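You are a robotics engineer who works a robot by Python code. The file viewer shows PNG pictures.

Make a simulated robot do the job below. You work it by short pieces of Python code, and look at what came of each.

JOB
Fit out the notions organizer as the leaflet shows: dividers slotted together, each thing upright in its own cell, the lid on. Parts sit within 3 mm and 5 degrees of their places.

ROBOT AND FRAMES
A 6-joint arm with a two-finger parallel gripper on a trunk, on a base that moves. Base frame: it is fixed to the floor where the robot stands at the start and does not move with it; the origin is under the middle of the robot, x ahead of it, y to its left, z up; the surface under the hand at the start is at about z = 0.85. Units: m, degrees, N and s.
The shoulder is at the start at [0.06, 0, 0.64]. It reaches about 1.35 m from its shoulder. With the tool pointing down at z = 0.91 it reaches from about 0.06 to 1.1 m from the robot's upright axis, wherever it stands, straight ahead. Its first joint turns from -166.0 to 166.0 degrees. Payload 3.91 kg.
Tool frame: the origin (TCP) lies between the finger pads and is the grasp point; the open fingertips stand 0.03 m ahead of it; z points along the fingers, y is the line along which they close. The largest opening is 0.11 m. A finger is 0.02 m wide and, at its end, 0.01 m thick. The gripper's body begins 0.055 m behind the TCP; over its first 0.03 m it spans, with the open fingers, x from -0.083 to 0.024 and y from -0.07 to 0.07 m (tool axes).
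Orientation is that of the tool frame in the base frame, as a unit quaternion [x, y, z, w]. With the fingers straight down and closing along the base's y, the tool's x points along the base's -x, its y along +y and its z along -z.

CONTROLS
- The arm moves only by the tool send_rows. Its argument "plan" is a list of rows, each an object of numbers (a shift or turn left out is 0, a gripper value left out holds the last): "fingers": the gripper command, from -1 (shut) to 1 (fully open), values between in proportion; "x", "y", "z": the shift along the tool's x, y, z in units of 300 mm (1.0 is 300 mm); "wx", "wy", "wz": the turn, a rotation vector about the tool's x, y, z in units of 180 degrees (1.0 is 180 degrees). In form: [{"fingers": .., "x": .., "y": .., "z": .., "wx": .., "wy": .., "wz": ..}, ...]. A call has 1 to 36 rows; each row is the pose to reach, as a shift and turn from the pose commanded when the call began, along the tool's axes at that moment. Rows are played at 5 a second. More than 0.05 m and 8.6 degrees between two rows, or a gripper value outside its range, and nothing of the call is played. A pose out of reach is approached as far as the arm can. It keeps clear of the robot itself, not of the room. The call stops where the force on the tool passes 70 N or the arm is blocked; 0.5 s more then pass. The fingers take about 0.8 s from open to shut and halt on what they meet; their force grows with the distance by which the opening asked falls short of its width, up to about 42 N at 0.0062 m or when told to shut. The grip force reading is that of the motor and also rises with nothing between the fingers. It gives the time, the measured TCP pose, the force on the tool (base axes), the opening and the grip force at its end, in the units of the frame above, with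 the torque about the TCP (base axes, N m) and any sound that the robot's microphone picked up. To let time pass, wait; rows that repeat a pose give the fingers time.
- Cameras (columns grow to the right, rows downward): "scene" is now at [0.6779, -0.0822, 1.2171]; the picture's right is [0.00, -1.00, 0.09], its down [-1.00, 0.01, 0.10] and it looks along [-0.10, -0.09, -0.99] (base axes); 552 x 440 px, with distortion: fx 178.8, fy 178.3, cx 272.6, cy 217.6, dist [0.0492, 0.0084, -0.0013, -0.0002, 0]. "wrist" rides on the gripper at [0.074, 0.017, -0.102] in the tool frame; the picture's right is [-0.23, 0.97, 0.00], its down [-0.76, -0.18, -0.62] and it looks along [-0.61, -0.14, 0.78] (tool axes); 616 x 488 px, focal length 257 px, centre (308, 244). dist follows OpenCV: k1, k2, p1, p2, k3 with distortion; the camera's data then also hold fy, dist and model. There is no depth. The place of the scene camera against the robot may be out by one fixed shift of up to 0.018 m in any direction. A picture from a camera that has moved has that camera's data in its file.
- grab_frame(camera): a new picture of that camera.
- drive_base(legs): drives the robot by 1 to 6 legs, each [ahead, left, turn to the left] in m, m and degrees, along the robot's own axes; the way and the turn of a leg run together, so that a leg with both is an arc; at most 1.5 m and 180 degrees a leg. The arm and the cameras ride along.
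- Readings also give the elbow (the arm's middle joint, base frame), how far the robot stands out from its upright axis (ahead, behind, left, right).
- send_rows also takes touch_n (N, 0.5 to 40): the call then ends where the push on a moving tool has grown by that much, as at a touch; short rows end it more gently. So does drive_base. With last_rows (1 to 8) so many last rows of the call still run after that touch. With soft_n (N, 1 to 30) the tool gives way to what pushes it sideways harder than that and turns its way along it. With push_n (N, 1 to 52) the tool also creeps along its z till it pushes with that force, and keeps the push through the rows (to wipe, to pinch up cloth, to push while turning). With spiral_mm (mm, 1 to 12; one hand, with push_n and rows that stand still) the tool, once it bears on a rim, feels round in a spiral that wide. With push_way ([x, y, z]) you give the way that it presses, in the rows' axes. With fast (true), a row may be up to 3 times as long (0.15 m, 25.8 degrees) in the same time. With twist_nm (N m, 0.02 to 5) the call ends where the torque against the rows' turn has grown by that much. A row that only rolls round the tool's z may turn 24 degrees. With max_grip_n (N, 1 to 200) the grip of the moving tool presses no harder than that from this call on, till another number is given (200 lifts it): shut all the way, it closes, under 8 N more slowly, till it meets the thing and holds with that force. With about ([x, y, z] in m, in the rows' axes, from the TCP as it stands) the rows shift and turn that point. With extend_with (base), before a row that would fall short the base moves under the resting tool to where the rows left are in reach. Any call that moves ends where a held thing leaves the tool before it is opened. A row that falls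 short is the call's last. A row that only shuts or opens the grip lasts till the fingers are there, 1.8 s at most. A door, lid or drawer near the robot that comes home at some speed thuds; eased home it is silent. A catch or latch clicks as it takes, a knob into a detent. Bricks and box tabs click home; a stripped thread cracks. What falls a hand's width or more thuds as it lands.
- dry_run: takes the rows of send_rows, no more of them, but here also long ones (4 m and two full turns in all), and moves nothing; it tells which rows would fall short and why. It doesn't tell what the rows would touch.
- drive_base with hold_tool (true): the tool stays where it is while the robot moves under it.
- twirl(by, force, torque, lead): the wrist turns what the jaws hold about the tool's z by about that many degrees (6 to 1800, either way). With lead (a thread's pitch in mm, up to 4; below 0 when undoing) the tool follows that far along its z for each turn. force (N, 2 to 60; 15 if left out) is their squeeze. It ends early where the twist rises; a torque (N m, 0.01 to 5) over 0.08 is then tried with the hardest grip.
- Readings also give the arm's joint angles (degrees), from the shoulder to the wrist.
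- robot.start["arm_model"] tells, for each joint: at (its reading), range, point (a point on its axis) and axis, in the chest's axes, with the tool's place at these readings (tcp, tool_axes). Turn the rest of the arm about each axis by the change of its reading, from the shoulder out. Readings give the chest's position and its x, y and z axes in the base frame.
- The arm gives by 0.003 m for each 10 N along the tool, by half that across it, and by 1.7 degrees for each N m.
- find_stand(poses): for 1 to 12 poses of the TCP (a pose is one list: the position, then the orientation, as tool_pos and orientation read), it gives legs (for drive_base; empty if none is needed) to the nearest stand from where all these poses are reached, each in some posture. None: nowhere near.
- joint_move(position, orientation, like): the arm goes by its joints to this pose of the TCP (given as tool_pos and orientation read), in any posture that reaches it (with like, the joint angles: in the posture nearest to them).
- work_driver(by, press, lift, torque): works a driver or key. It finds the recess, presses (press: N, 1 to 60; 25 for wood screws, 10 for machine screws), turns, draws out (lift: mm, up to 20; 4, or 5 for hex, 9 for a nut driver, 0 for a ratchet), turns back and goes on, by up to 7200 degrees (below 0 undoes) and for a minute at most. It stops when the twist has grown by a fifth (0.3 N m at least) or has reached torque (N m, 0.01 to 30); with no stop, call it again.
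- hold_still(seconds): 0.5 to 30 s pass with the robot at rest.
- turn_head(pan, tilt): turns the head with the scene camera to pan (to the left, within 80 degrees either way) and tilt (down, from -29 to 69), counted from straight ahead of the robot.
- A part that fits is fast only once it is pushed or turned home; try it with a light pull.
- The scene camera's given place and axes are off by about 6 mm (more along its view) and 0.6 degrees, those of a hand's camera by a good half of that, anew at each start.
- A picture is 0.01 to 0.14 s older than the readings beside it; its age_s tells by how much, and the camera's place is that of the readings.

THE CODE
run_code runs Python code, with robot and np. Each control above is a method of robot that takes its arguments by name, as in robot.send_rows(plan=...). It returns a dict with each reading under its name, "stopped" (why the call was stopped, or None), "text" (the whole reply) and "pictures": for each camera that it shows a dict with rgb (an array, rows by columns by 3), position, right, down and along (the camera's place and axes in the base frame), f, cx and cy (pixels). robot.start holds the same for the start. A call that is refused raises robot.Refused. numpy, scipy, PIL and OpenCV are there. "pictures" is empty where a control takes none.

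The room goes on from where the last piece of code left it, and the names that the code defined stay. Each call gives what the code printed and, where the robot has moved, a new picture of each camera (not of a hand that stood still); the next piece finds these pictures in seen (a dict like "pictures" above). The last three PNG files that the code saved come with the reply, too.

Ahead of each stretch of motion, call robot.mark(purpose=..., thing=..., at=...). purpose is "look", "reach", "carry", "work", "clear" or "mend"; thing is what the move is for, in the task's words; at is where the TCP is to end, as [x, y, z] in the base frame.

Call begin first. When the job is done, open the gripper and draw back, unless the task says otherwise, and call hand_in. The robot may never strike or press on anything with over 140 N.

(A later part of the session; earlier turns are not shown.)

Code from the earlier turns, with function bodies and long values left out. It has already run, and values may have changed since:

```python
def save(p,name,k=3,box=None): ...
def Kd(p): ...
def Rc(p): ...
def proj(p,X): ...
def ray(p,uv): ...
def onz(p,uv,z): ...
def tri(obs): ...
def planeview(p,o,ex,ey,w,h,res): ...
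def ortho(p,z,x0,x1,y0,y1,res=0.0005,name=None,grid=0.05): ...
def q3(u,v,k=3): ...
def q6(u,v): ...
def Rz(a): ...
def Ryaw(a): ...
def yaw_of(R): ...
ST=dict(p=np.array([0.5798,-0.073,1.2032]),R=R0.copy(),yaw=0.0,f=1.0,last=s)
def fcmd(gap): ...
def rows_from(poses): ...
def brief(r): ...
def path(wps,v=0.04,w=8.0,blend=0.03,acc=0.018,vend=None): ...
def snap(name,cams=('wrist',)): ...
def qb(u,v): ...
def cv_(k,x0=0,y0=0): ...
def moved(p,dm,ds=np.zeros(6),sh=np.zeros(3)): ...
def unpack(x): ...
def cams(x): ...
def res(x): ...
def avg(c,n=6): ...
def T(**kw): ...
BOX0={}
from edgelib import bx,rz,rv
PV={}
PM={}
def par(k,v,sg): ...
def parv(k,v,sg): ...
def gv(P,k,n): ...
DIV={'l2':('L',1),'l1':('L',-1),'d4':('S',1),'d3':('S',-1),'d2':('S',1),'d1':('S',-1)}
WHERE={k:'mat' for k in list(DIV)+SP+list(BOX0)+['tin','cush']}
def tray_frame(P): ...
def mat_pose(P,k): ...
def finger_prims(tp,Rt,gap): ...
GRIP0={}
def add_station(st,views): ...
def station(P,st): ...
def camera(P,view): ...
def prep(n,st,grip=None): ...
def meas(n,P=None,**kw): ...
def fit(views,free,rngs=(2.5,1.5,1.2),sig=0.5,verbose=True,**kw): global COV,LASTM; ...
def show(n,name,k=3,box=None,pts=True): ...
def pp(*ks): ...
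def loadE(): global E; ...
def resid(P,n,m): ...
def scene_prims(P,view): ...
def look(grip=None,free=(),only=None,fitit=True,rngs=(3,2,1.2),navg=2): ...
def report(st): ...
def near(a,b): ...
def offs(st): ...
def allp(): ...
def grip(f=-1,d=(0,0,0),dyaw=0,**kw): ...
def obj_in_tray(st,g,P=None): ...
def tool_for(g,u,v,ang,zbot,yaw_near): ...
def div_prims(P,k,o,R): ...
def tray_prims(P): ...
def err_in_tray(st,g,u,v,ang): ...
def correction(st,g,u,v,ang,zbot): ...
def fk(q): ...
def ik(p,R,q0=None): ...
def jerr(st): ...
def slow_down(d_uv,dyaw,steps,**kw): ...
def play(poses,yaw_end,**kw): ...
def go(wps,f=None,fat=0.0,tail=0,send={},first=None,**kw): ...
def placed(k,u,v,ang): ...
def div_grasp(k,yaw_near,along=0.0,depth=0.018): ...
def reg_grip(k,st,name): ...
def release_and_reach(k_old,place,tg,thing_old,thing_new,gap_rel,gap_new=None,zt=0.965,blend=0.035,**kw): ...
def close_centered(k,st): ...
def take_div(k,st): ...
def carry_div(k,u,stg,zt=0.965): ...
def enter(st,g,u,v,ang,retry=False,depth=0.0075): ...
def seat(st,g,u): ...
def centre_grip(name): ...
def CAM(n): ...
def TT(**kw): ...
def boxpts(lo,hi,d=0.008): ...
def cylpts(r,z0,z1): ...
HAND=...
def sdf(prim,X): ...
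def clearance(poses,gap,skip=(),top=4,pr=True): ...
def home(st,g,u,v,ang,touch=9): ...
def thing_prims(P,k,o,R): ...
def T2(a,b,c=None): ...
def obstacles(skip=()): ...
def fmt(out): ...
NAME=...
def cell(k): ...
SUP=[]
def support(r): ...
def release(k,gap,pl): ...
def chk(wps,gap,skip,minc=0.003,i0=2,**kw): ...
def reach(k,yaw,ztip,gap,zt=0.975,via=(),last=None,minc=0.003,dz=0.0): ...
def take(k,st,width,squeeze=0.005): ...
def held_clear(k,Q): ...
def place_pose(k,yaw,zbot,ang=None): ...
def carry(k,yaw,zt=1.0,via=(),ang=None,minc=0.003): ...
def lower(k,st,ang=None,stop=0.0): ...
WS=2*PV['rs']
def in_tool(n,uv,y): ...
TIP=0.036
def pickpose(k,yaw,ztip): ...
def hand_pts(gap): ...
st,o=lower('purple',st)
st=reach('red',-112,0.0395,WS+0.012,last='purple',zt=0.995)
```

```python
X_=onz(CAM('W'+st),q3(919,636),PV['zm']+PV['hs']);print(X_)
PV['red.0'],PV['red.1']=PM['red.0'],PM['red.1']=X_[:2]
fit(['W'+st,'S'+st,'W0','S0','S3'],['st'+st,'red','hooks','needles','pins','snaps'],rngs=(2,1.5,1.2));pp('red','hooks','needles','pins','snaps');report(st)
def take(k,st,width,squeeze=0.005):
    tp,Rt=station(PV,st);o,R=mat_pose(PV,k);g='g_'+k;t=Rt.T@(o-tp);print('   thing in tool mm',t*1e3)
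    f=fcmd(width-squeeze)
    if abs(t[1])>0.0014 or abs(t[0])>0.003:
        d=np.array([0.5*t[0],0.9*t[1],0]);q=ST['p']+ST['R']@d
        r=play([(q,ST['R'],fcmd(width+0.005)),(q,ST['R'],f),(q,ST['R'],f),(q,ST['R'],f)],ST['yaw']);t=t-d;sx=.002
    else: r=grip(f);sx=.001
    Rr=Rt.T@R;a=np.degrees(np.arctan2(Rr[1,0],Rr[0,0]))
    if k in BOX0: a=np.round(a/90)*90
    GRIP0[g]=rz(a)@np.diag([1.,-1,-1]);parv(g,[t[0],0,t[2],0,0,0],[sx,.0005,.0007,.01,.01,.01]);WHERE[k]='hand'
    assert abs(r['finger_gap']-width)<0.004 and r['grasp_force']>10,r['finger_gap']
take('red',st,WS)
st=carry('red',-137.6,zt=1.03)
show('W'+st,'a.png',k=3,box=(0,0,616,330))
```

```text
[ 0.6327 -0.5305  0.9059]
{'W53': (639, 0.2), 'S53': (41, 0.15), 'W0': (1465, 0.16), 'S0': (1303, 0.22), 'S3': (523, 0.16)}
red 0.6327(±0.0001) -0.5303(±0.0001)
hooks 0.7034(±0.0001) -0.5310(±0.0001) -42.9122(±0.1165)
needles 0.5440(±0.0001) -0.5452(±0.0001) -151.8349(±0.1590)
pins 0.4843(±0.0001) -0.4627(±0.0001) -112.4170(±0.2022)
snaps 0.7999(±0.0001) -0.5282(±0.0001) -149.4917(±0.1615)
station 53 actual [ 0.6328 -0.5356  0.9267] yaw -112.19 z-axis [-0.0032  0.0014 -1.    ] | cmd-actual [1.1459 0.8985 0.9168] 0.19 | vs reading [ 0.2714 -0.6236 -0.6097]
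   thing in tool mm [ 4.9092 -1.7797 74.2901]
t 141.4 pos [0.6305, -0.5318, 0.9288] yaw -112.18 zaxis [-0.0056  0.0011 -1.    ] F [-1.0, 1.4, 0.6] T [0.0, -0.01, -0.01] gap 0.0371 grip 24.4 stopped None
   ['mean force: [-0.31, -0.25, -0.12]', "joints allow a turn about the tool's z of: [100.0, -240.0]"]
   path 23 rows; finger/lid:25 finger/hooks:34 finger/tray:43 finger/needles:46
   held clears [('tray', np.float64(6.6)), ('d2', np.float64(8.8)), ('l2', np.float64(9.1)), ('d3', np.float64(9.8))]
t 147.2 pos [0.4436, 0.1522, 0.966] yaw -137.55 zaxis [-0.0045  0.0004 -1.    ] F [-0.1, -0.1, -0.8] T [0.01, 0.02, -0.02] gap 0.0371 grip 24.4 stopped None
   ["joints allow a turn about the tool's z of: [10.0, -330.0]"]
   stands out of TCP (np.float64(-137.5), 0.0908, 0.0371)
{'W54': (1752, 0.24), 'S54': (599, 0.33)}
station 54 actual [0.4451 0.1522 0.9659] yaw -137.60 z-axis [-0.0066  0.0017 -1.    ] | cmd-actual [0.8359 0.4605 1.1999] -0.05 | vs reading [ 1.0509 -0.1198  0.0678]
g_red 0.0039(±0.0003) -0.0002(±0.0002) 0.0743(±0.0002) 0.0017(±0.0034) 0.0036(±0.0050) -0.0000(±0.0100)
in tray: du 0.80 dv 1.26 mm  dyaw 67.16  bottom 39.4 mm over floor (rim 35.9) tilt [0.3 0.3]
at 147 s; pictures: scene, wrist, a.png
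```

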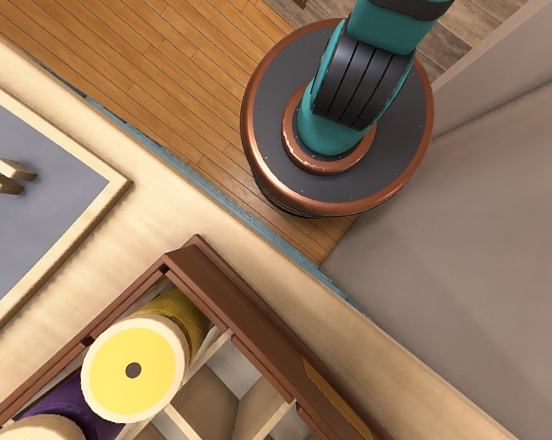

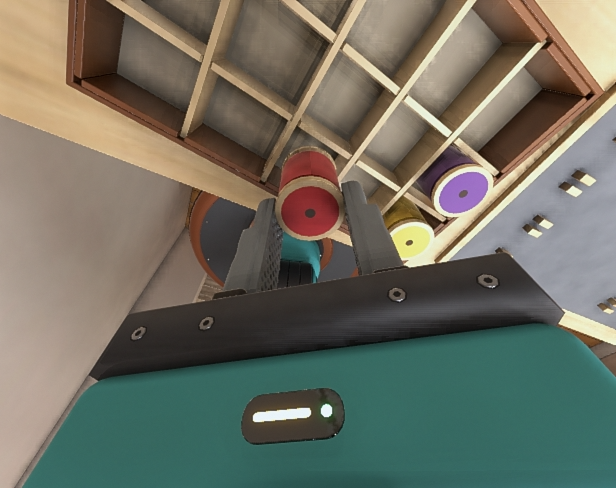

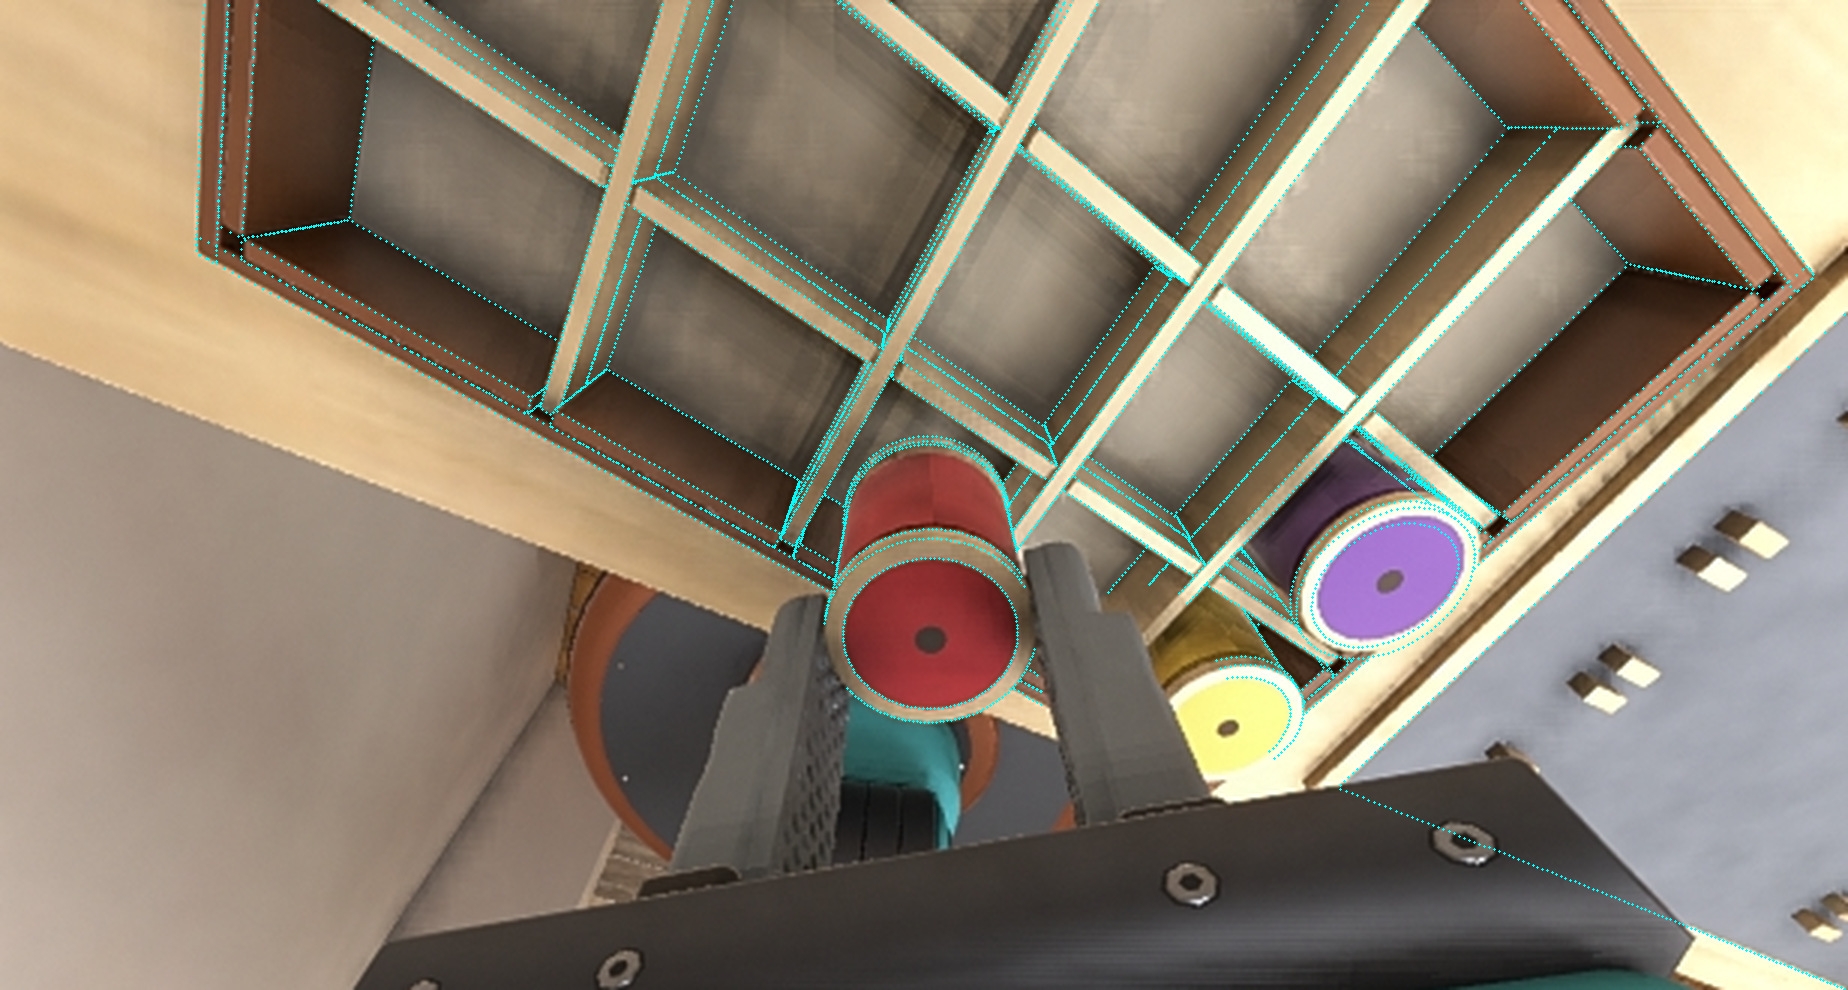

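```python
HAND['cam']=boxpts(np.array([.03,-.012,-.135]),np.array([.094,.036,-.078]),.008)
OH=[offs(st)]
OFF_TRAY=np.array([0.0008,-0.0005,0.0007,0]);OFF_MAT=np.array([0.0013,0.0005,0.0007,0])
st,o=lower('red',st)
assert abs(o[2]-PV['zf'])<0.002
release('red',WS+0.007,(*(o[:2]),0))
st=reach('blue',-150,0.039,WS+0.014,last='red',zt=0.98)
take('blue',st,WS)
st=carry('blue',-137.6,zt=1.005)
```

```text
t 150.4 pos [0.4415, 0.1546, 0.9269] yaw -137.55 zaxis [-0.0026  0.0011 -1.    ] F [-0.5, 1.0, 0.1] T [0.01, -0.04, -0.01] gap 0.0371 grip 24.5 stopped stopped in row 12: the force on the tool changed by as much as was asked; the commanded pose now lies on the row's line, as far along as the tool got
   ["joints allow a turn about the tool's z of: [10.0, -330.0]", "stopped in row 12: the force on the tool changed by as much as was asked; the commanded pose now lies on the row's line, as far along as the tool got"]
{'W55': (1862, 0.24), 'S55': (305, 0.61)}
station 55 actual [0.4429 0.1536 0.9272] yaw -137.53 z-axis [-0.0065  0.0025 -1.    ] | cmd-actual [ 1.6996 -0.374  -0.2858] -0.12 | vs reading [ 1.3889 -0.3736  0.0678]
in tray: du -0.62 dv -0.77 mm  dyaw 67.24  bottom 0.9 mm over floor (rim 35.9) tilt [0.34 0.16]
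t 150.9 pos [0.441, 0.1548, 0.9268] yaw -137.55 zaxis [-0.0045  0.0004 -1.    ] F [-0.3, 0.9, 0.0] T [0.03, -0.01, -0.02] gap 0.0452 grip 0.1 stopped None
   ['mean force: [0.11, 0.22, 0.21]', "joints allow a turn about the tool's z of: [10.0, -330.0]"]
   path 17 rows; finger/lid:16 finger/pins:27 finger/yellow:38 finger/purple:38
t 155.4 pos [0.4745, -0.3675, 0.9279] yaw -149.98 zaxis [ 0.0014  0.0024 -1.    ] F [0.4, 0.6, 0.3] T [-0.03, -0.03, -0.03] gap 0.0524 grip 0.0 stopped None
   ["joints allow a turn about the tool's z of: [60.0, -280.0]"]
   stands out of TCP (np.float64(-150.0), 0.0948, 0.0524)
{'W56': (364, 0.29), 'S56': (49, 0.27)}
station 56 actual [ 0.4748 -0.3676  0.9277] yaw -149.97 z-axis [ 0.0002  0.002  -1.    ] | cmd-actual [2.0667 0.7964 0.4426] -0.03 | vs reading [ 0.2488 -0.1752 -0.0716]
   thing in tool mm [ 0.6312  0.244  75.2579]
   thing in tool mm [ 0.6312  0.244  75.2579]
t 156.1 pos [0.474, -0.3673, 0.9279] yaw -149.98 zaxis [-0.0005  0.0019 -1.    ] F [0.4, 0.0, 0.3] T [-0.01, 0.01, -0.02] gap 0.0376 grip 24.5 stopped None
   ['mean force: [0.12, 0.2, 0.52]', "joints allow a turn about the tool's z of: [60.0, -280.0]"]
   path 16 rows; finger/purple:28 finger/lid:34 finger/red:34 finger/yellow:48
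   held clears [('purple', np.float64(8.9)), ('l1', np.float64(10.0)), ('d2', np.float64(10.1)), ('d1', np.float64(10.2))]
t 160.5 pos [0.4893, 0.1069, 0.9681] yaw -137.69 zaxis [-0.0004 -0.0045 -1.    ] F [0.6, -0.5, -0.1] T [-0.04, -0.01, 0.02] gap 0.0376 grip 24.6 stopped None
   ["joints allow a turn about the tool's z of: [20.0, -320.0]"]
   stands out of TCP (np.float64(-137.7), 0.0902, 0.0376)
{'W57': (1838, 0.26), 'S57': (939, 0.43)}
station 57 actual [0.4907 0.1057 0.9687] yaw -137.65 z-axis [-0.0016 -0.0026 -1.    ] | cmd-actual [ 1.5529 -0.7346  0.2582] 0.05 | vs reading [ 1.2588 -0.8149 -0.13  ]
g_blue 0.0008(±0.0004) -0.0000(±0.0002) 0.0751(±0.0003) -0.0016(±0.0039) -0.0017(±0.0053) -0.0000(±0.0100)
in tray: du -0.12 dv -0.81 mm  dyaw 104.90  bottom 41.4 mm over floor (rim 35.9) tilt [-0.28  0.09]
at 161 s; pictures: scene, wrist
```

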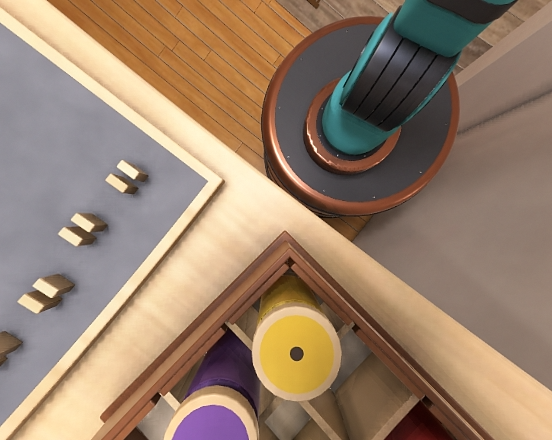

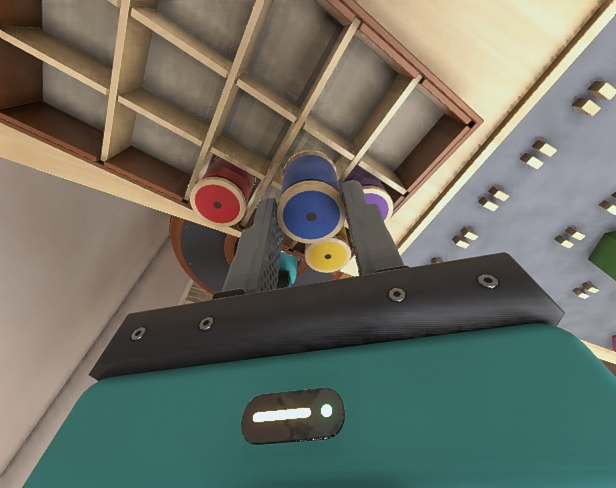

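```python
pp('tray');TRAY0=gv(PV,'tray',3)
fit(['W46','S46','W51','S51','W54','S54','W57','S57'],['st46','st51','st54','st57','tray','in_yellow','in_purple','in_red','g_blue']+['in_'+k for k in DIV],rngs=(3,2,1.5,1.2))
pp('tray','in_yellow','in_purple','in_red',*['in_'+k for k in DIV]);report(st)
OFF_TRAY=np.array([0.002,-0.0008,0.0003,0]);OFF_MAT=np.array([0.0016,0.0006,0.0006,0])
st,o=lower('blue',st)
assert abs(o[2]-PV['zf'])<0.002
release('blue',WS+0.007,(*(o[:2]),0))
st=reach('orange',-147,0.039,WS+0.014,last='blue',zt=0.98)
take('orange',st,WS)
st=carry('orange',-137.6,zt=1.0)
```

```text
tray 0.5006(±0.0000) 0.1656(±0.0000) -92.5766(±0.0000)
{'W46': (1323, 0.16), 'S46': (830, 0.19), 'W51': (1368, 0.17), 'S51': (628, 0.16), 'W54': (1793, 0.17), 'S54': (612, 0.28), 'W57': (1852, 0.2), 'S57': (926, 0.35)}
tray 0.5002(±0.0001) 0.1656(±0.0000) -92.6328(±0.0123)
in_yellow 0.1070(±0.0000) -0.0543(±0.0000) 0.0030(±1.0000) 0.0003(±0.0000)
in_purple 0.1086(±0.0001) -0.0044(±0.0001) -0.0006(±1.0000) -0.0016(±0.0001)
in_red 0.0116(±0.0001) -0.0554(±0.0002) 0.0001(±1.0000) 0.0004(±0.0003)
in_l2 0.0002(±0.0001) -0.0300(±0.0000) -0.0083(±0.0142) 0.0003(±0.0000)
in_l1 0.0002(±0.0001) 0.0179(±0.0000) 0.0205(±0.0163) 0.0002(±0.0000)
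in_d4 -0.0718(±0.0001) 0.0001(±0.0002) 90.0038(±0.0495) -0.0002(±0.0002)
in_d3 -0.0121(±0.0000) 0.0000(±0.0001) 89.9607(±0.0250) 0.0002(±0.0001)
in_d2 0.0361(±0.0000) 0.0000(±0.0001) 90.0638(±0.0215) 0.0003(±0.0000)
in_d1 0.0838(±0.0000) 0.0002(±0.0001) 89.9827(±0.0207) 0.0003(±0.0000)
station 57 actual [0.4901 0.1059 0.9689] yaw -137.64 z-axis [-0.0009 -0.003  -1.    ] | cmd-actual [ 2.1346 -0.9109  0.0705] 0.04 | vs reading [ 0.6771 -0.6386  0.0577]
t 163.7 pos [0.4907, 0.106, 0.9285] yaw -137.69 zaxis [ 0.0014 -0.0037 -1.    ] F [0.2, -0.5, 0.7] T [0.01, 0.01, 0.02] gap 0.0376 grip 24.5 stopped stopped in row 12: the force on the tool changed by as much as was asked; the commanded pose now lies on the row's line, as far along as the tool got
   ["joints allow a turn about the tool's z of: [20.0, -320.0]", "stopped in row 12: the force on the tool changed by as much as was asked; the commanded pose now lies on the row's line, as far along as the tool got"]
{'W58': (1933, 0.24), 'S58': (592, 0.42)}
station 58 actual [0.4916 0.1052 0.9277] yaw -137.62 z-axis [-0.0006 -0.0024 -1.    ] | cmd-actual [ 1.4826 -0.4818  0.8446] 0.02 | vs reading [ 0.3769 -0.1556 -0.4462]
in tray: du 0.18 dv 0.65 mm  dyaw 104.98  bottom 0.4 mm over floor (rim 35.9) tilt [-0.06 -0.02]
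t 164.2 pos [0.4902, 0.1062, 0.9285] yaw -137.69 zaxis [ 0.0007 -0.0019 -1.    ] F [0.6, 0.3, -1.1] T [0.0, 0.0, 0.02] gap 0.0454 grip 0.0 stopped None
   ['mean force: [-0.17, 0.34, 0.09]', "joints allow a turn about the tool's z of: [20.0, -320.0]"]
   path 13 rows; finger/tin:20 finger/beeswax:24 finger/cush:31 cam/picture:32
t 167.9 pos [0.7349, -0.1488, 0.9268] yaw -146.76 zaxis [-0.0033 -0.0031 -1.    ] F [-0.2, 0.5, 0.1] T [-0.01, 0.01, 0.01] gap 0.0528 grip 0.1 stopped None
   ["joints allow a turn about the tool's z of: [30.0, -300.0]"]
   stands out of TCP (np.float64(-146.8), 0.0941, 0.0528)
{'W59': (1029, 0.46), 'S59': (283, 0.8)}
station 59 actual [ 0.7358 -0.1498  0.9267] yaw -146.80 z-axis [-0.0011 -0.0007 -1.    ] | cmd-actual [1.1533 0.0155 1.3982] -0.20 | vs reading [ 0.7948 -0.3819  0.2672]
   thing in tool mm [-0.6867  0.2952 74.2027]
   thing in tool mm [-0.6867  0.2952 74.2027]
t 168.6 pos [0.7352, -0.1485, 0.9272] yaw -146.76 zaxis [-0.0038 -0.0011 -1.    ] F [0.5, 0.5, 0.2] T [0.03, -0.06, -0.02] gap 0.0377 grip 24.8 stopped None
   ['mean force: [-0.11, 0.26, -0.42]', "joints allow a turn about the tool's z of: [30.0, -300.0]"]
   path 14 rows; finger/red:26 finger/blue:26 finger/yellow:26 cam/picture:32
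   held clears [('tray', np.float64(7.2)), ('yellow', np.float64(7.7)), ('blue', np.float64(8.0)), ('l2', np.float64(9.3))]
t 171.9 pos [0.4432, 0.109, 0.967] yaw -137.80 zaxis [-0.004   0.0049 -1.    ] F [-0.6, -0.3, -0.6] T [0.0, -0.01, 0.0] gap 0.0377 grip 24.2 stopped None
   ["joints allow a turn about the tool's z of: [10.0, -320.0]"]
   stands out of TCP (np.float64(-137.8), 0.0893, 0.0377)
{'W60': (1577, 0.2), 'S60': (414, 0.25)}
station 60 actual [0.4434 0.1083 0.9666] yaw -137.80 z-axis [-0.0035  0.0058 -1.    ] | cmd-actual [ 2.6139 -0.5059  0.9012] 0.20 | vs reading [ 0.5237 -0.1551  0.1982]
g_orange -0.0010(±0.0004) 0.0003(±0.0002) 0.0742(±0.0003) -0.0100(±0.0039) -0.0006(±0.0051) 0.0000(±0.0100)
in tray: du 0.31 dv -0.92 mm  dyaw 101.64  bottom 40.2 mm over floor (rim 35.9) tilt [-0.11 -0.17]
at 172 s; pictures: scene, wrist
```

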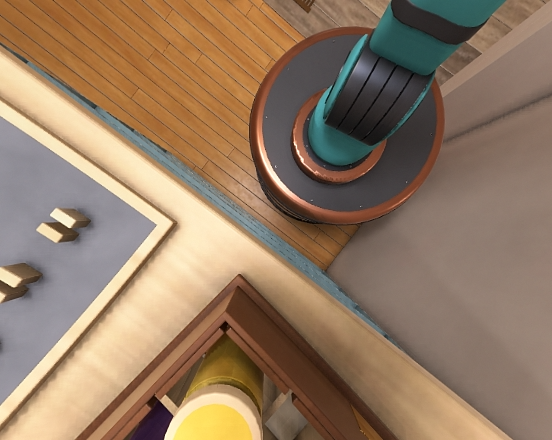

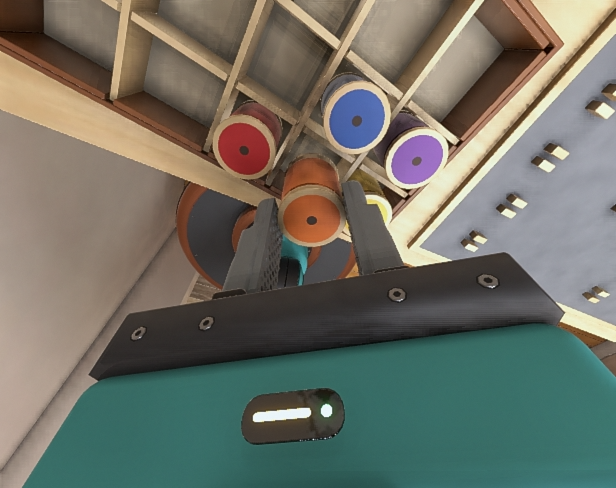

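```python
st,o=lower('orange',st)
assert abs(o[2]-PV['zf'])<0.002
oo=o.copy()
WHERE['orange']='gone'
for yaw in range(-110,-75,3):
    q=pickpose('green',yaw,0.039);print(yaw,fmt(clearance([q,q+[0,0,0.03,0],q+[0,0,0.06,0]],0.0506,skip=['green'],top=6,pr=False)))
WHERE['orange']='hand'
print(SUP)
```

```text
t 174.8 pos [0.445, 0.1099, 0.9267] yaw -137.80 zaxis [-0.004   0.0049 -1.    ] F [0.6, -0.3, 0.5] T [0.05, 0.04, -0.05] gap 0.0377 grip 24.9 stopped stopped in row 12: the force on the tool changed by as much as was asked; the commanded pose now lies on the row's line, as far along as the tool got
   ["joints allow a turn about the tool's z of: [10.0, -320.0]", "stopped in row 12: the force on the tool changed by as much as was asked; the commanded pose now lies on the row's line, as far along as the tool got"]
{'W61': (1869, 0.23), 'S61': (171, 0.68)}
station 61 actual [0.4447 0.1099 0.9268] yaw -137.79 z-axis [-0.0034  0.0059 -1.    ] | cmd-actual [ 2.1433 -1.9837 -0.0607] 0.19 | vs reading [ 0.143   0.0962 -0.5222]
in tray: du -1.61 dv 0.29 mm  dyaw 101.65  bottom 0.6 mm over floor (rim 35.9) tilt [ 0.11 -0.22]
-110 cam/wall:-6 rail/wall:5 finger/cush:9 cam/leaflet:9 wrist/wall:10 rail/picture:13
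-107 cam/wall:-2 rail/wall:5 cam/leaflet:8 finger/cush:9 wrist/wall:10 rail/picture:11
-104 cam/wall:2 rail/wall:5 cam/leaflet:7 finger/cush:9 wrist/wall:10 rail/picture:11
-101 rail/wall:6 cam/wall:6 cam/leaflet:6 finger/cush:8 wrist/wall:10 rail/picture:11
-98 cam/leaflet:5 rail/wall:6 finger/cush:8 cam/wall:10 wrist/wall:10 rail/picture:13
-95 cam/leaflet:5 rail/wall:7 finger/cush:7 wrist/wall:10 cam/wall:15 rail/picture:15
-92 cam/leaflet:5 finger/cush:7 rail/wall:8 wrist/wall:10 wrist/picture:16 rail/picture:17
-89 cam/leaflet:5 finger/cush:7 rail/wall:9 wrist/wall:10 wrist/picture:15 head/buttons:16
-86 cam/leaflet:6 finger/cush:7 rail/wall:10 wrist/wall:10 head/buttons:12 wrist/picture:16
-83 cam/leaflet:4 head/buttons:6 finger/cush:8 rail/wall:9 wrist/wall:10 head/picture:14
-80 head/buttons:-0 cam/leaflet:3 head/picture:8 finger/cush:8 rail/wall:8 wrist/wall:10
-77 head/buttons:-7 head/picture:1 cam/leaflet:2 rail/wall:7 finger/cush:9 wrist/wall:10
[(np.float64(-47.5), 0.1083, 0.0512), (np.float64(-47.4), 0.108, 0.0376), (np.float64(-67.8), 0.0767, 0.0495), (np.float64(-48.0), 0.1069, 0.0373), (np.float64(-112.2), 0.0661, 0.0506), (np.float64(-137.5), 0.0908, 0.0371), (np.float64(-150.0), 0.0948, 0.0524), (np.float64(-137.7), 0.0902, 0.0376), (np.float64(-146.8), 0.0941, 0.0528), (np.float64(-137.8), 0.0893, 0.0377)]
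at 175 s; pictures: scene, wrist
```

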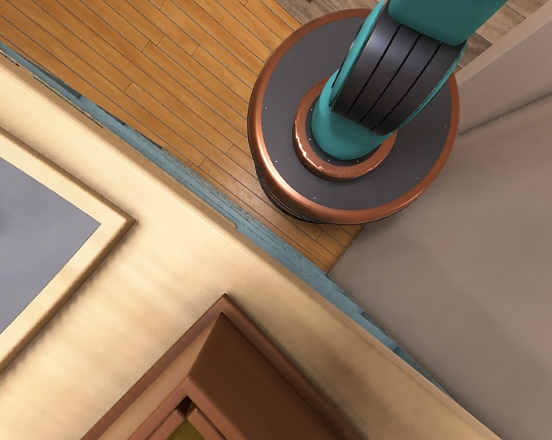

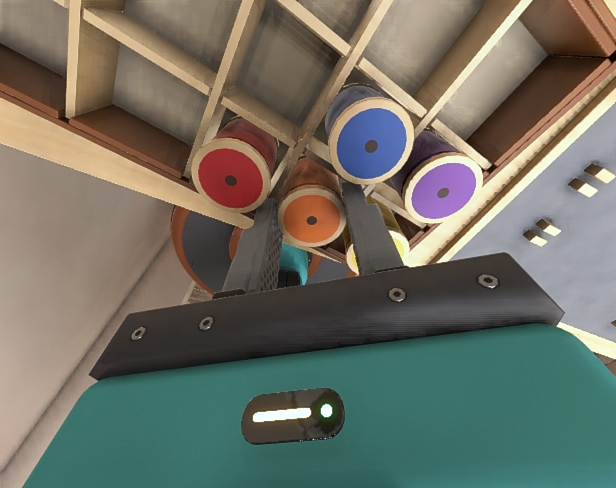

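```python
release('orange',WS+0.006,(*(oo[:2]),0))
def reach_tight(k,yaw,ztip,gap,pre,shift=(0,0),zt=0.975,last=None,via=()):
    tg=pickpose(k,yaw,ztip)+[shift[0],shift[1],0,0];c=tg+OFF_MAT;p=ST['p'].copy()
    pr=c+np.r_[pre,0]
    wps=[(p[0],p[1],zt,ST['yaw'])]+list(via)+[(pr[0]-0.04,pr[1],zt,yaw),pr]
    kw=dict(blend=[0.025]+[0.05]*len(via)+[0.02],vend=0.005,acc=0.015,w=8.3,v=0.045)
    chk(wps,gap,[k]+([last] if last else []),0.008,i0=3,**kw)
    robot.mark(purpose='reach',thing=NAME[k],at=[float(a) for a in tg[:3]])
    r=go(wps,f=fcmd(gap),fat=0.3,**kw);support(r)
    wps=[c+[0,0,0.02,0],c];kw=dict(blend=0.005,v=0.005,acc=0.005,vend=0.003)
    chk(wps,gap,[k],0.003,i0=0,**kw)
    r=go(wps,send=dict(touch_n=5),**kw);support(r);assert not r['stopped']
    st=look(free=[k]);return st
st=reach_tight('green',-91,0.039,WS+0.012,(-0.012,-0.010,0.03),shift=(0,-0.002),last='orange')
show('W'+st,'a.png',k=3,box=(0,0,616,330))
```

```text
t 176.1 pos [0.4454, 0.1097, 0.9266] yaw -137.91 zaxis [ 0.0019  0.0007 -1.    ] F [-0.5, 0.7, -0.1] T [-0.01, 0.05, -0.02] gap 0.0446 grip 0.1 stopped None
   ['mean force: [-0.19, 0.17, -0.1]', "joints allow a turn about the tool's z of: [10.0, -320.0]"]
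   path 14 rows; rail/picture:14 cam/leaflet:15 wrist/picture:19 rail/wall:19
t 179.4 pos [0.8004, -0.0916, 0.959] yaw -91.13 zaxis [-0.0014  0.0014 -1.    ] F [0.1, 0.3, 0.4] T [0.02, 0.0, -0.02] gap 0.0507 grip 0.1 stopped None
   ["joints allow a turn about the tool's z of: [80.0, -250.0]"]
   stands out of TCP (np.float64(-91.1), 0.0545, 0.0507)
   path 8 rows; rail/wall:6 cam/leaflet:7 wrist/wall:9 finger/cush:9
t 181.4 pos [0.8101, -0.0834, 0.9271] yaw -91.13 zaxis [-0.0014  0.0014 -1.    ] F [0.1, 0.6, 0.0] T [0.02, 0.0, -0.02] gap 0.0507 grip 0.1 stopped None
   ["joints allow a turn about the tool's z of: [80.0, -250.0]"]
   stands out of TCP (np.float64(-91.1), 0.0547, 0.0507)
{'W62': (464, 0.3), 'S62': (429, 0.51)}
station 62 actual [ 0.8119 -0.0827  0.928 ] yaw -91.14 z-axis [-0.0028  0.0006 -1.    ] | cmd-actual [0.2533 0.9486 0.0831] 0.14 | vs reading [1.1128 0.4407 0.5244]
at 181 s; pictures: scene, wrist, a.png
```

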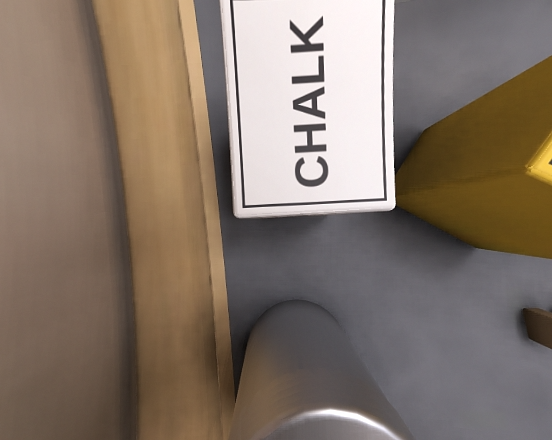

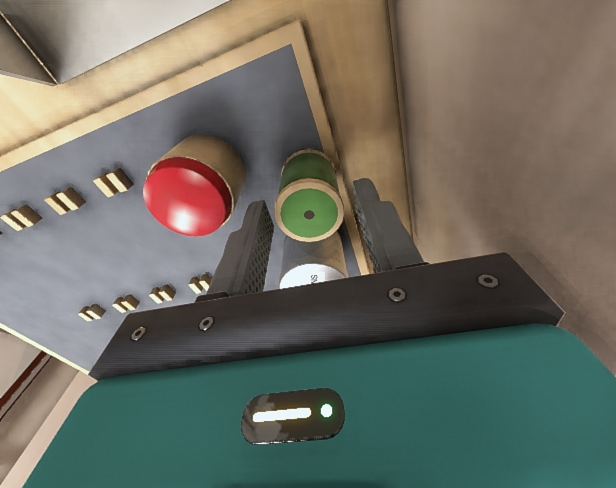

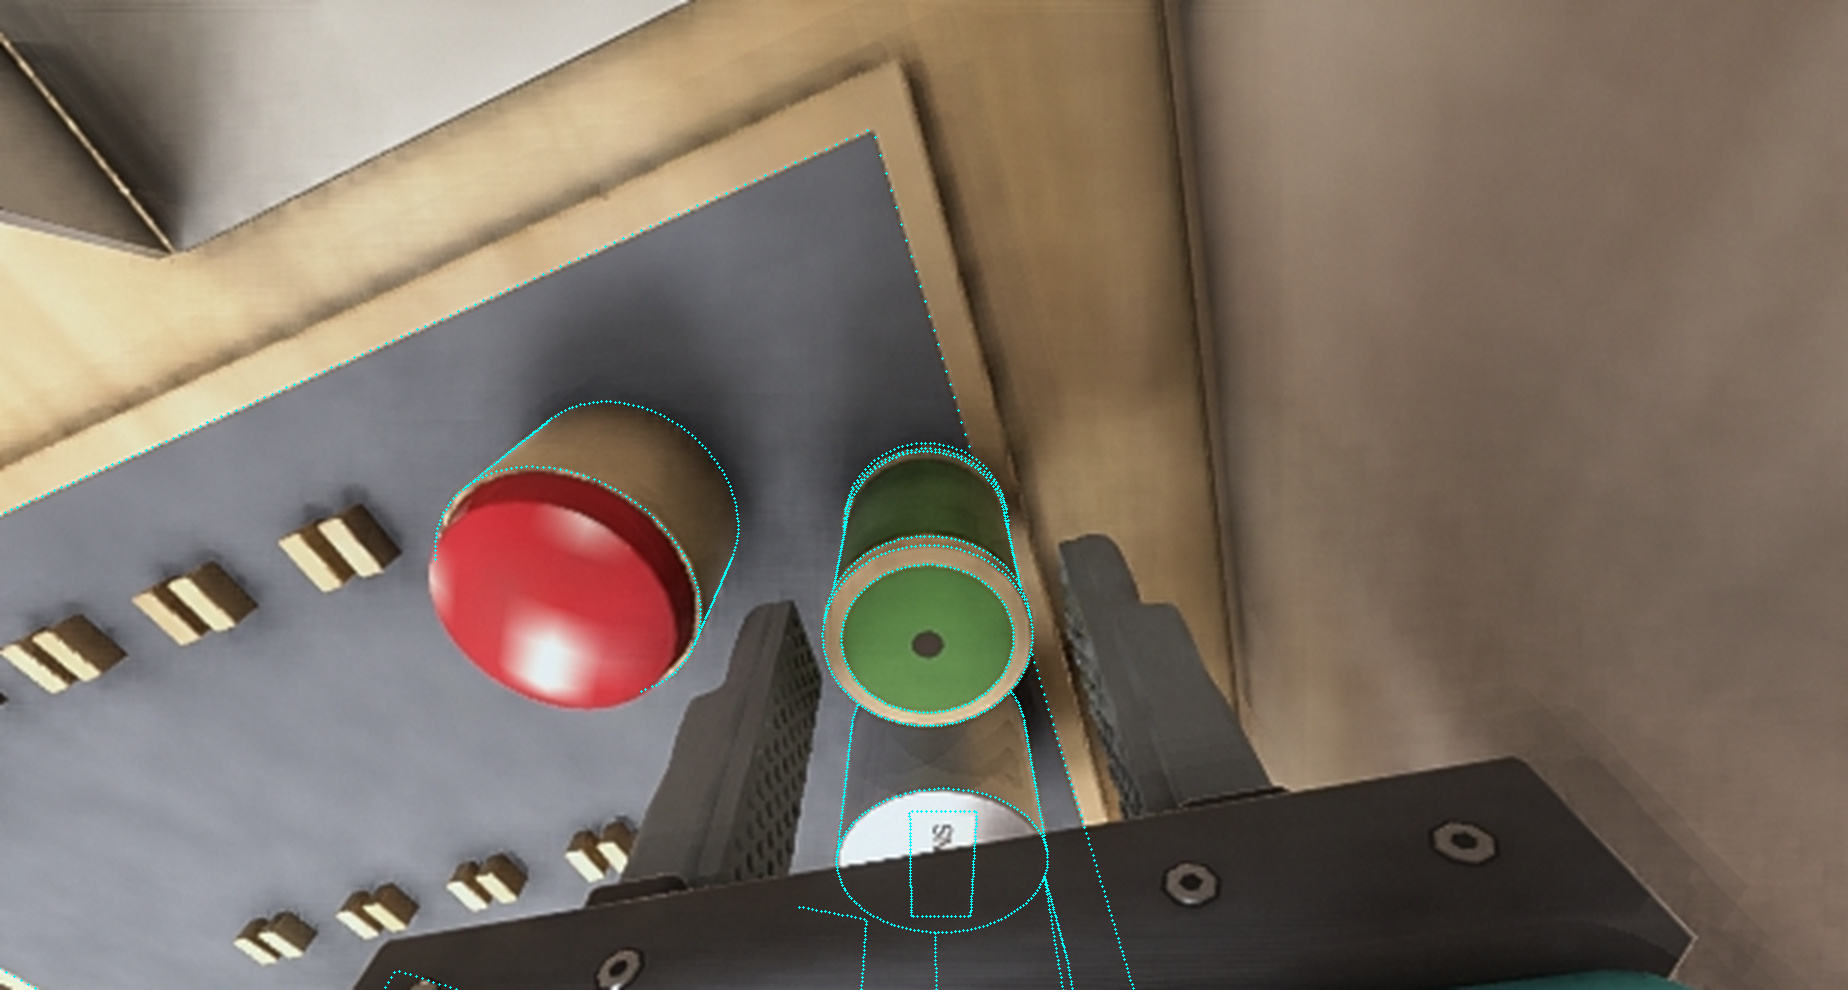

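```python
def carry(k,yaw,zt=1.0,via=(),ang=None,minc=0.003,away=(0,0),hover=0.005,w=8.3):
    g='g_'+k;tg=place_pose(k,yaw,PV['ztop']+hover,ang);c=tg+OFF_TRAY;p=ST['p'].copy()
    wps=[(p[0]+away[0],p[1]+away[1],zt,ST['yaw'])]+list(via)+[(c[0],c[1],zt,c[3]),c]
    kw=dict(blend=[0.02]+[0.05]*len(via)+[0.015],vend=0.006,acc=0.015,w=w,v=0.045)
    chk(wps,ST['last']['finger_gap']+.001,[k],minc,i0=0,**kw);out=held_clear(k,path(wps,**kw));assert out[0][1]>0.003
    robot.mark(purpose='carry',thing=NAME[k],at=[float(a) for a in place_pose(k,yaw,PV['zf'],ang)[:3]])
    r=go(wps,**kw)
    st=look(g,[g]+['in_'+a for a in WHERE if WHERE[a]=='tray' and a not in DIV]);pp(g);u,v=cell(k);err_in_tray(st,g,u,v,ang or 0);return st
take('green',st,WS)
st=carry('green',-137.6,zt=1.005,via=[(0.68,-0.08,1.005,-95)],away=(-0.007,-0.002))
st,o=lower('green',st)
```

```text
thing in tool mm [ 2.0981 -0.8626 75.5209]
t 182.6 pos [0.8102, -0.0831, 0.9268] yaw -91.13 zaxis [-0.0014  0.0014 -1.    ] F [-0.1, -1.3, 2.5] T [-0.06, -0.02, -0.02] gap 0.0375 grip 23.8 stopped None
   ['mean force: [0.14, -0.28, 0.9]', "joints allow a turn about the tool's z of: [80.0, -250.0]"]
   path 15 rows; cam/leaflet:7 rail/wall:8 wrist/wall:10 wrist/picture:14
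   held clears [('blue', np.float64(8.9)), ('l1', np.float64(9.3)), ('d2', np.float64(9.4)), ('d3', np.float64(10.0))]
t 186.7 pos [0.494, 0.1541, 0.9682] yaw -137.55 zaxis [ 0.0007 -0.0019 -1.    ] F [0.8, 0.2, 0.1] T [0.01, -0.01, 0.0] gap 0.0375 grip 24.5 stopped None
   ["joints allow a turn about the tool's z of: [10.0, -330.0]"]
{'W63': (1967, 0.22), 'S63': (1143, 0.27)}
station 63 actual [0.4936 0.1527 0.9688] yaw -137.58 z-axis [-0.0005 -0.0008 -1.    ] | cmd-actual [ 0.5766 -1.0581 -0.0032] -0.02 | vs reading [-0.7583 -0.2563  0.1306]
g_green 0.0019(±0.0004) -0.0002(±0.0002) 0.0748(±0.0003) 0.0003(±0.0044) -0.0040(±0.0060) 0.0000(±0.0100)
in tray: du -0.24 dv 1.13 mm  dyaw 46.19  bottom 41.9 mm over floor (rim 35.9) tilt [-0.2  0.2]
t 189.4 pos [0.492, 0.1545, 0.9278] yaw -137.44 zaxis [ 0.0007 -0.0019 -1.    ] F [-1.0, 0.7, 3.1] T [0.05, 0.01, 0.03] gap 0.0375 grip 24.7 stopped None
   ["joints allow a turn about the tool's z of: [10.0, -330.0]"]
{'W64': (2054, 0.22), 'S64': (944, 0.52)}
station 64 actual [0.492  0.1524 0.9274] yaw -137.52 z-axis [-0.0007 -0.0002 -1.    ] | cmd-actual [ 1.4293 -0.8767 -2.5201] -0.08 | vs reading [ 0.366  -0.6745 -0.173 ]
in tray: du -0.27 dv 0.03 mm  dyaw 46.25  bottom 0.5 mm over floor (rim 35.9) tilt [ 0.19 -0.2 ]
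at 189 s; pictures: scene, wrist
```

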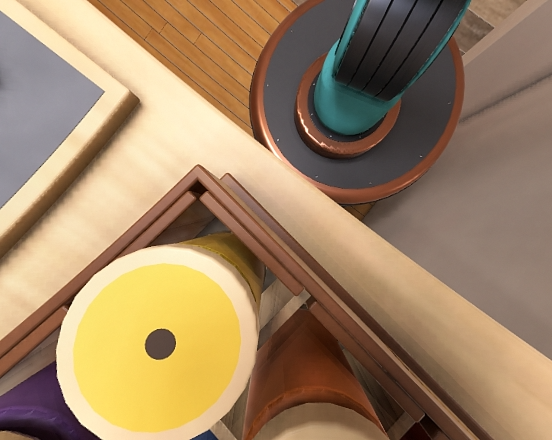

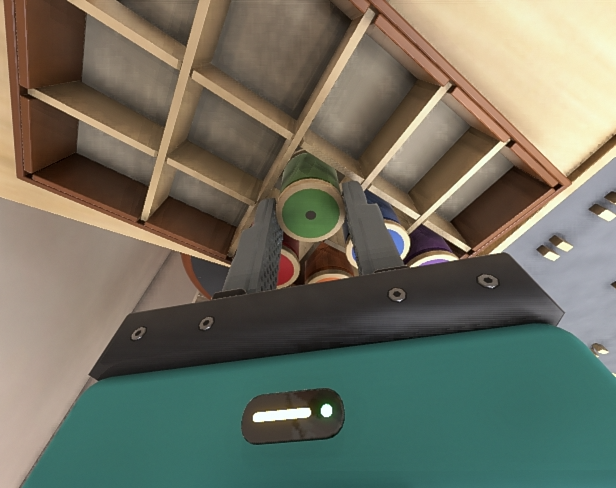

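```python
release('green',WS+0.006,(*(o[:2]),0))
st=reach('cush',-137.6,0.033,0.05+0.014,last='green',zt=0.98,minc=0.006)
pp('cush');show('W'+st,'a.png',k=4,box=(100,0,516,310))
```

```text
t 190.0 pos [0.4927, 0.1527, 0.9265] yaw -137.55 zaxis [ 0.  0. -1.] F [0.5, -0.1, 0.4] T [-0.03, 0.0, -0.05] gap 0.0445 grip 0.2 stopped None
   ['mean force: [-0.36, 0.3, 1.28]', "joints allow a turn about the tool's z of: [10.0, -330.0]"]
   path 13 rows; cam/leaflet:5 finger/tin:23 wrist/leaflet:26 finger/leaflet:26
Traceback (most recent call last):
  File "code69", line 3, in <module>
    st=reach('cush',-137.6,0.033,0.05+0.014,last='green',zt=0.98,minc=0.006)
  File "code57", line 21, in reach
    chk(wps,gap,[k]+([last] if last else []),minc,i0=3,**kw)
    ~~~^^^^^^^^^^^^^^^^^^^^^^^^^^^^^^^^^^^^^^^^^^^^^^^^^^^^^
  File "code57", line 16, in chk
    assert not out or out[0][1]>minc
           ^^^^^^^^^^^^^^^^^^^^^^^^^
AssertionError
at 190 s; pictures: scene, wrist
```

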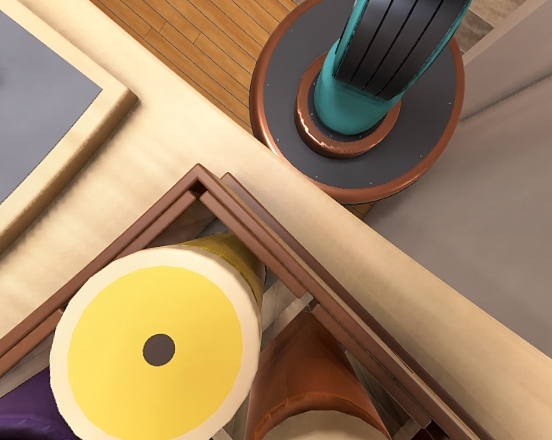

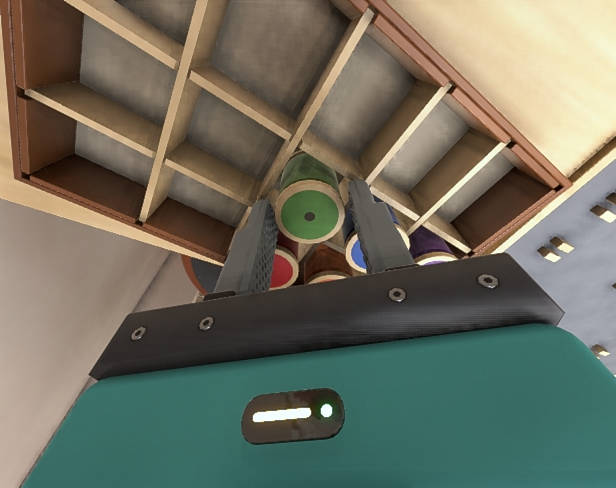

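```python
st=reach('cush',-158,0.033,0.05+0.014,last='green',zt=0.98,minc=0.012)
pp('cush');show('W'+st,'a.png',k=4,box=(100,0,516,310))
```

```text
path 13 rows; cam/leaflet:8 rail/leaflet:14 finger/leaflet:19 finger/tin:23
Traceback (most recent call last):
  File "code70", line 2, in <module>
    st=reach('cush',-158,0.033,0.05+0.014,last='green',zt=0.98,minc=0.012)
  File "code57", line 21, in reach
    chk(wps,gap,[k]+([last] if last else []),minc,i0=3,**kw)
    ~~~^^^^^^^^^^^^^^^^^^^^^^^^^^^^^^^^^^^^^^^^^^^^^^^^^^^^^
  File "code57", line 16, in chk
    assert not out or out[0][1]>minc
           ^^^^^^^^^^^^^^^^^^^^^^^^^
AssertionError
at 190 s; pictures: none, as the robot has not moved
```

```python
st=reach('cush',-158,0.033,0.05+0.014,last='green',zt=0.98,minc=0.012,via=[(0.66,-0.055,0.98,-155)])
pp('cush');show('W'+st,'a.png',k=4,box=(100,0,516,310))
```

```text
path 13 rows; rail/leaflet:14 finger/leaflet:22 finger/tin:23 wrist/leaflet:25
t 193.0 pos [0.7444, -0.0612, 0.9234] yaw -158.21 zaxis [-0.0004  0.002  -1.    ] F [0.3, 0.1, 0.0] T [0.0, -0.01, 0.03] gap 0.0637 grip 0.0 stopped None
   ["joints allow a turn about the tool's z of: [20.0, -320.0]"]
   stands out of TCP (np.float64(-158.2), 0.0964, 0.0637)
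{'W65': (602, 0.34), 'S65': (136, 0.17)}
station 65 actual [ 0.7449 -0.0607  0.9233] yaw -158.17 z-axis [ 0.0002  0.0021 -1.    ] | cmd-actual [ 1.0873  1.1482 -1.2087] 0.17 | vs reading [ 0.7539  0.2911 -0.2214]
   thing in tool mm [-0.6368 -0.8898 70.8099]
cush 0.7440(±0.0001) -0.0600(±0.0001)
at 193 s; pictures: scene, wrist, a.png
```

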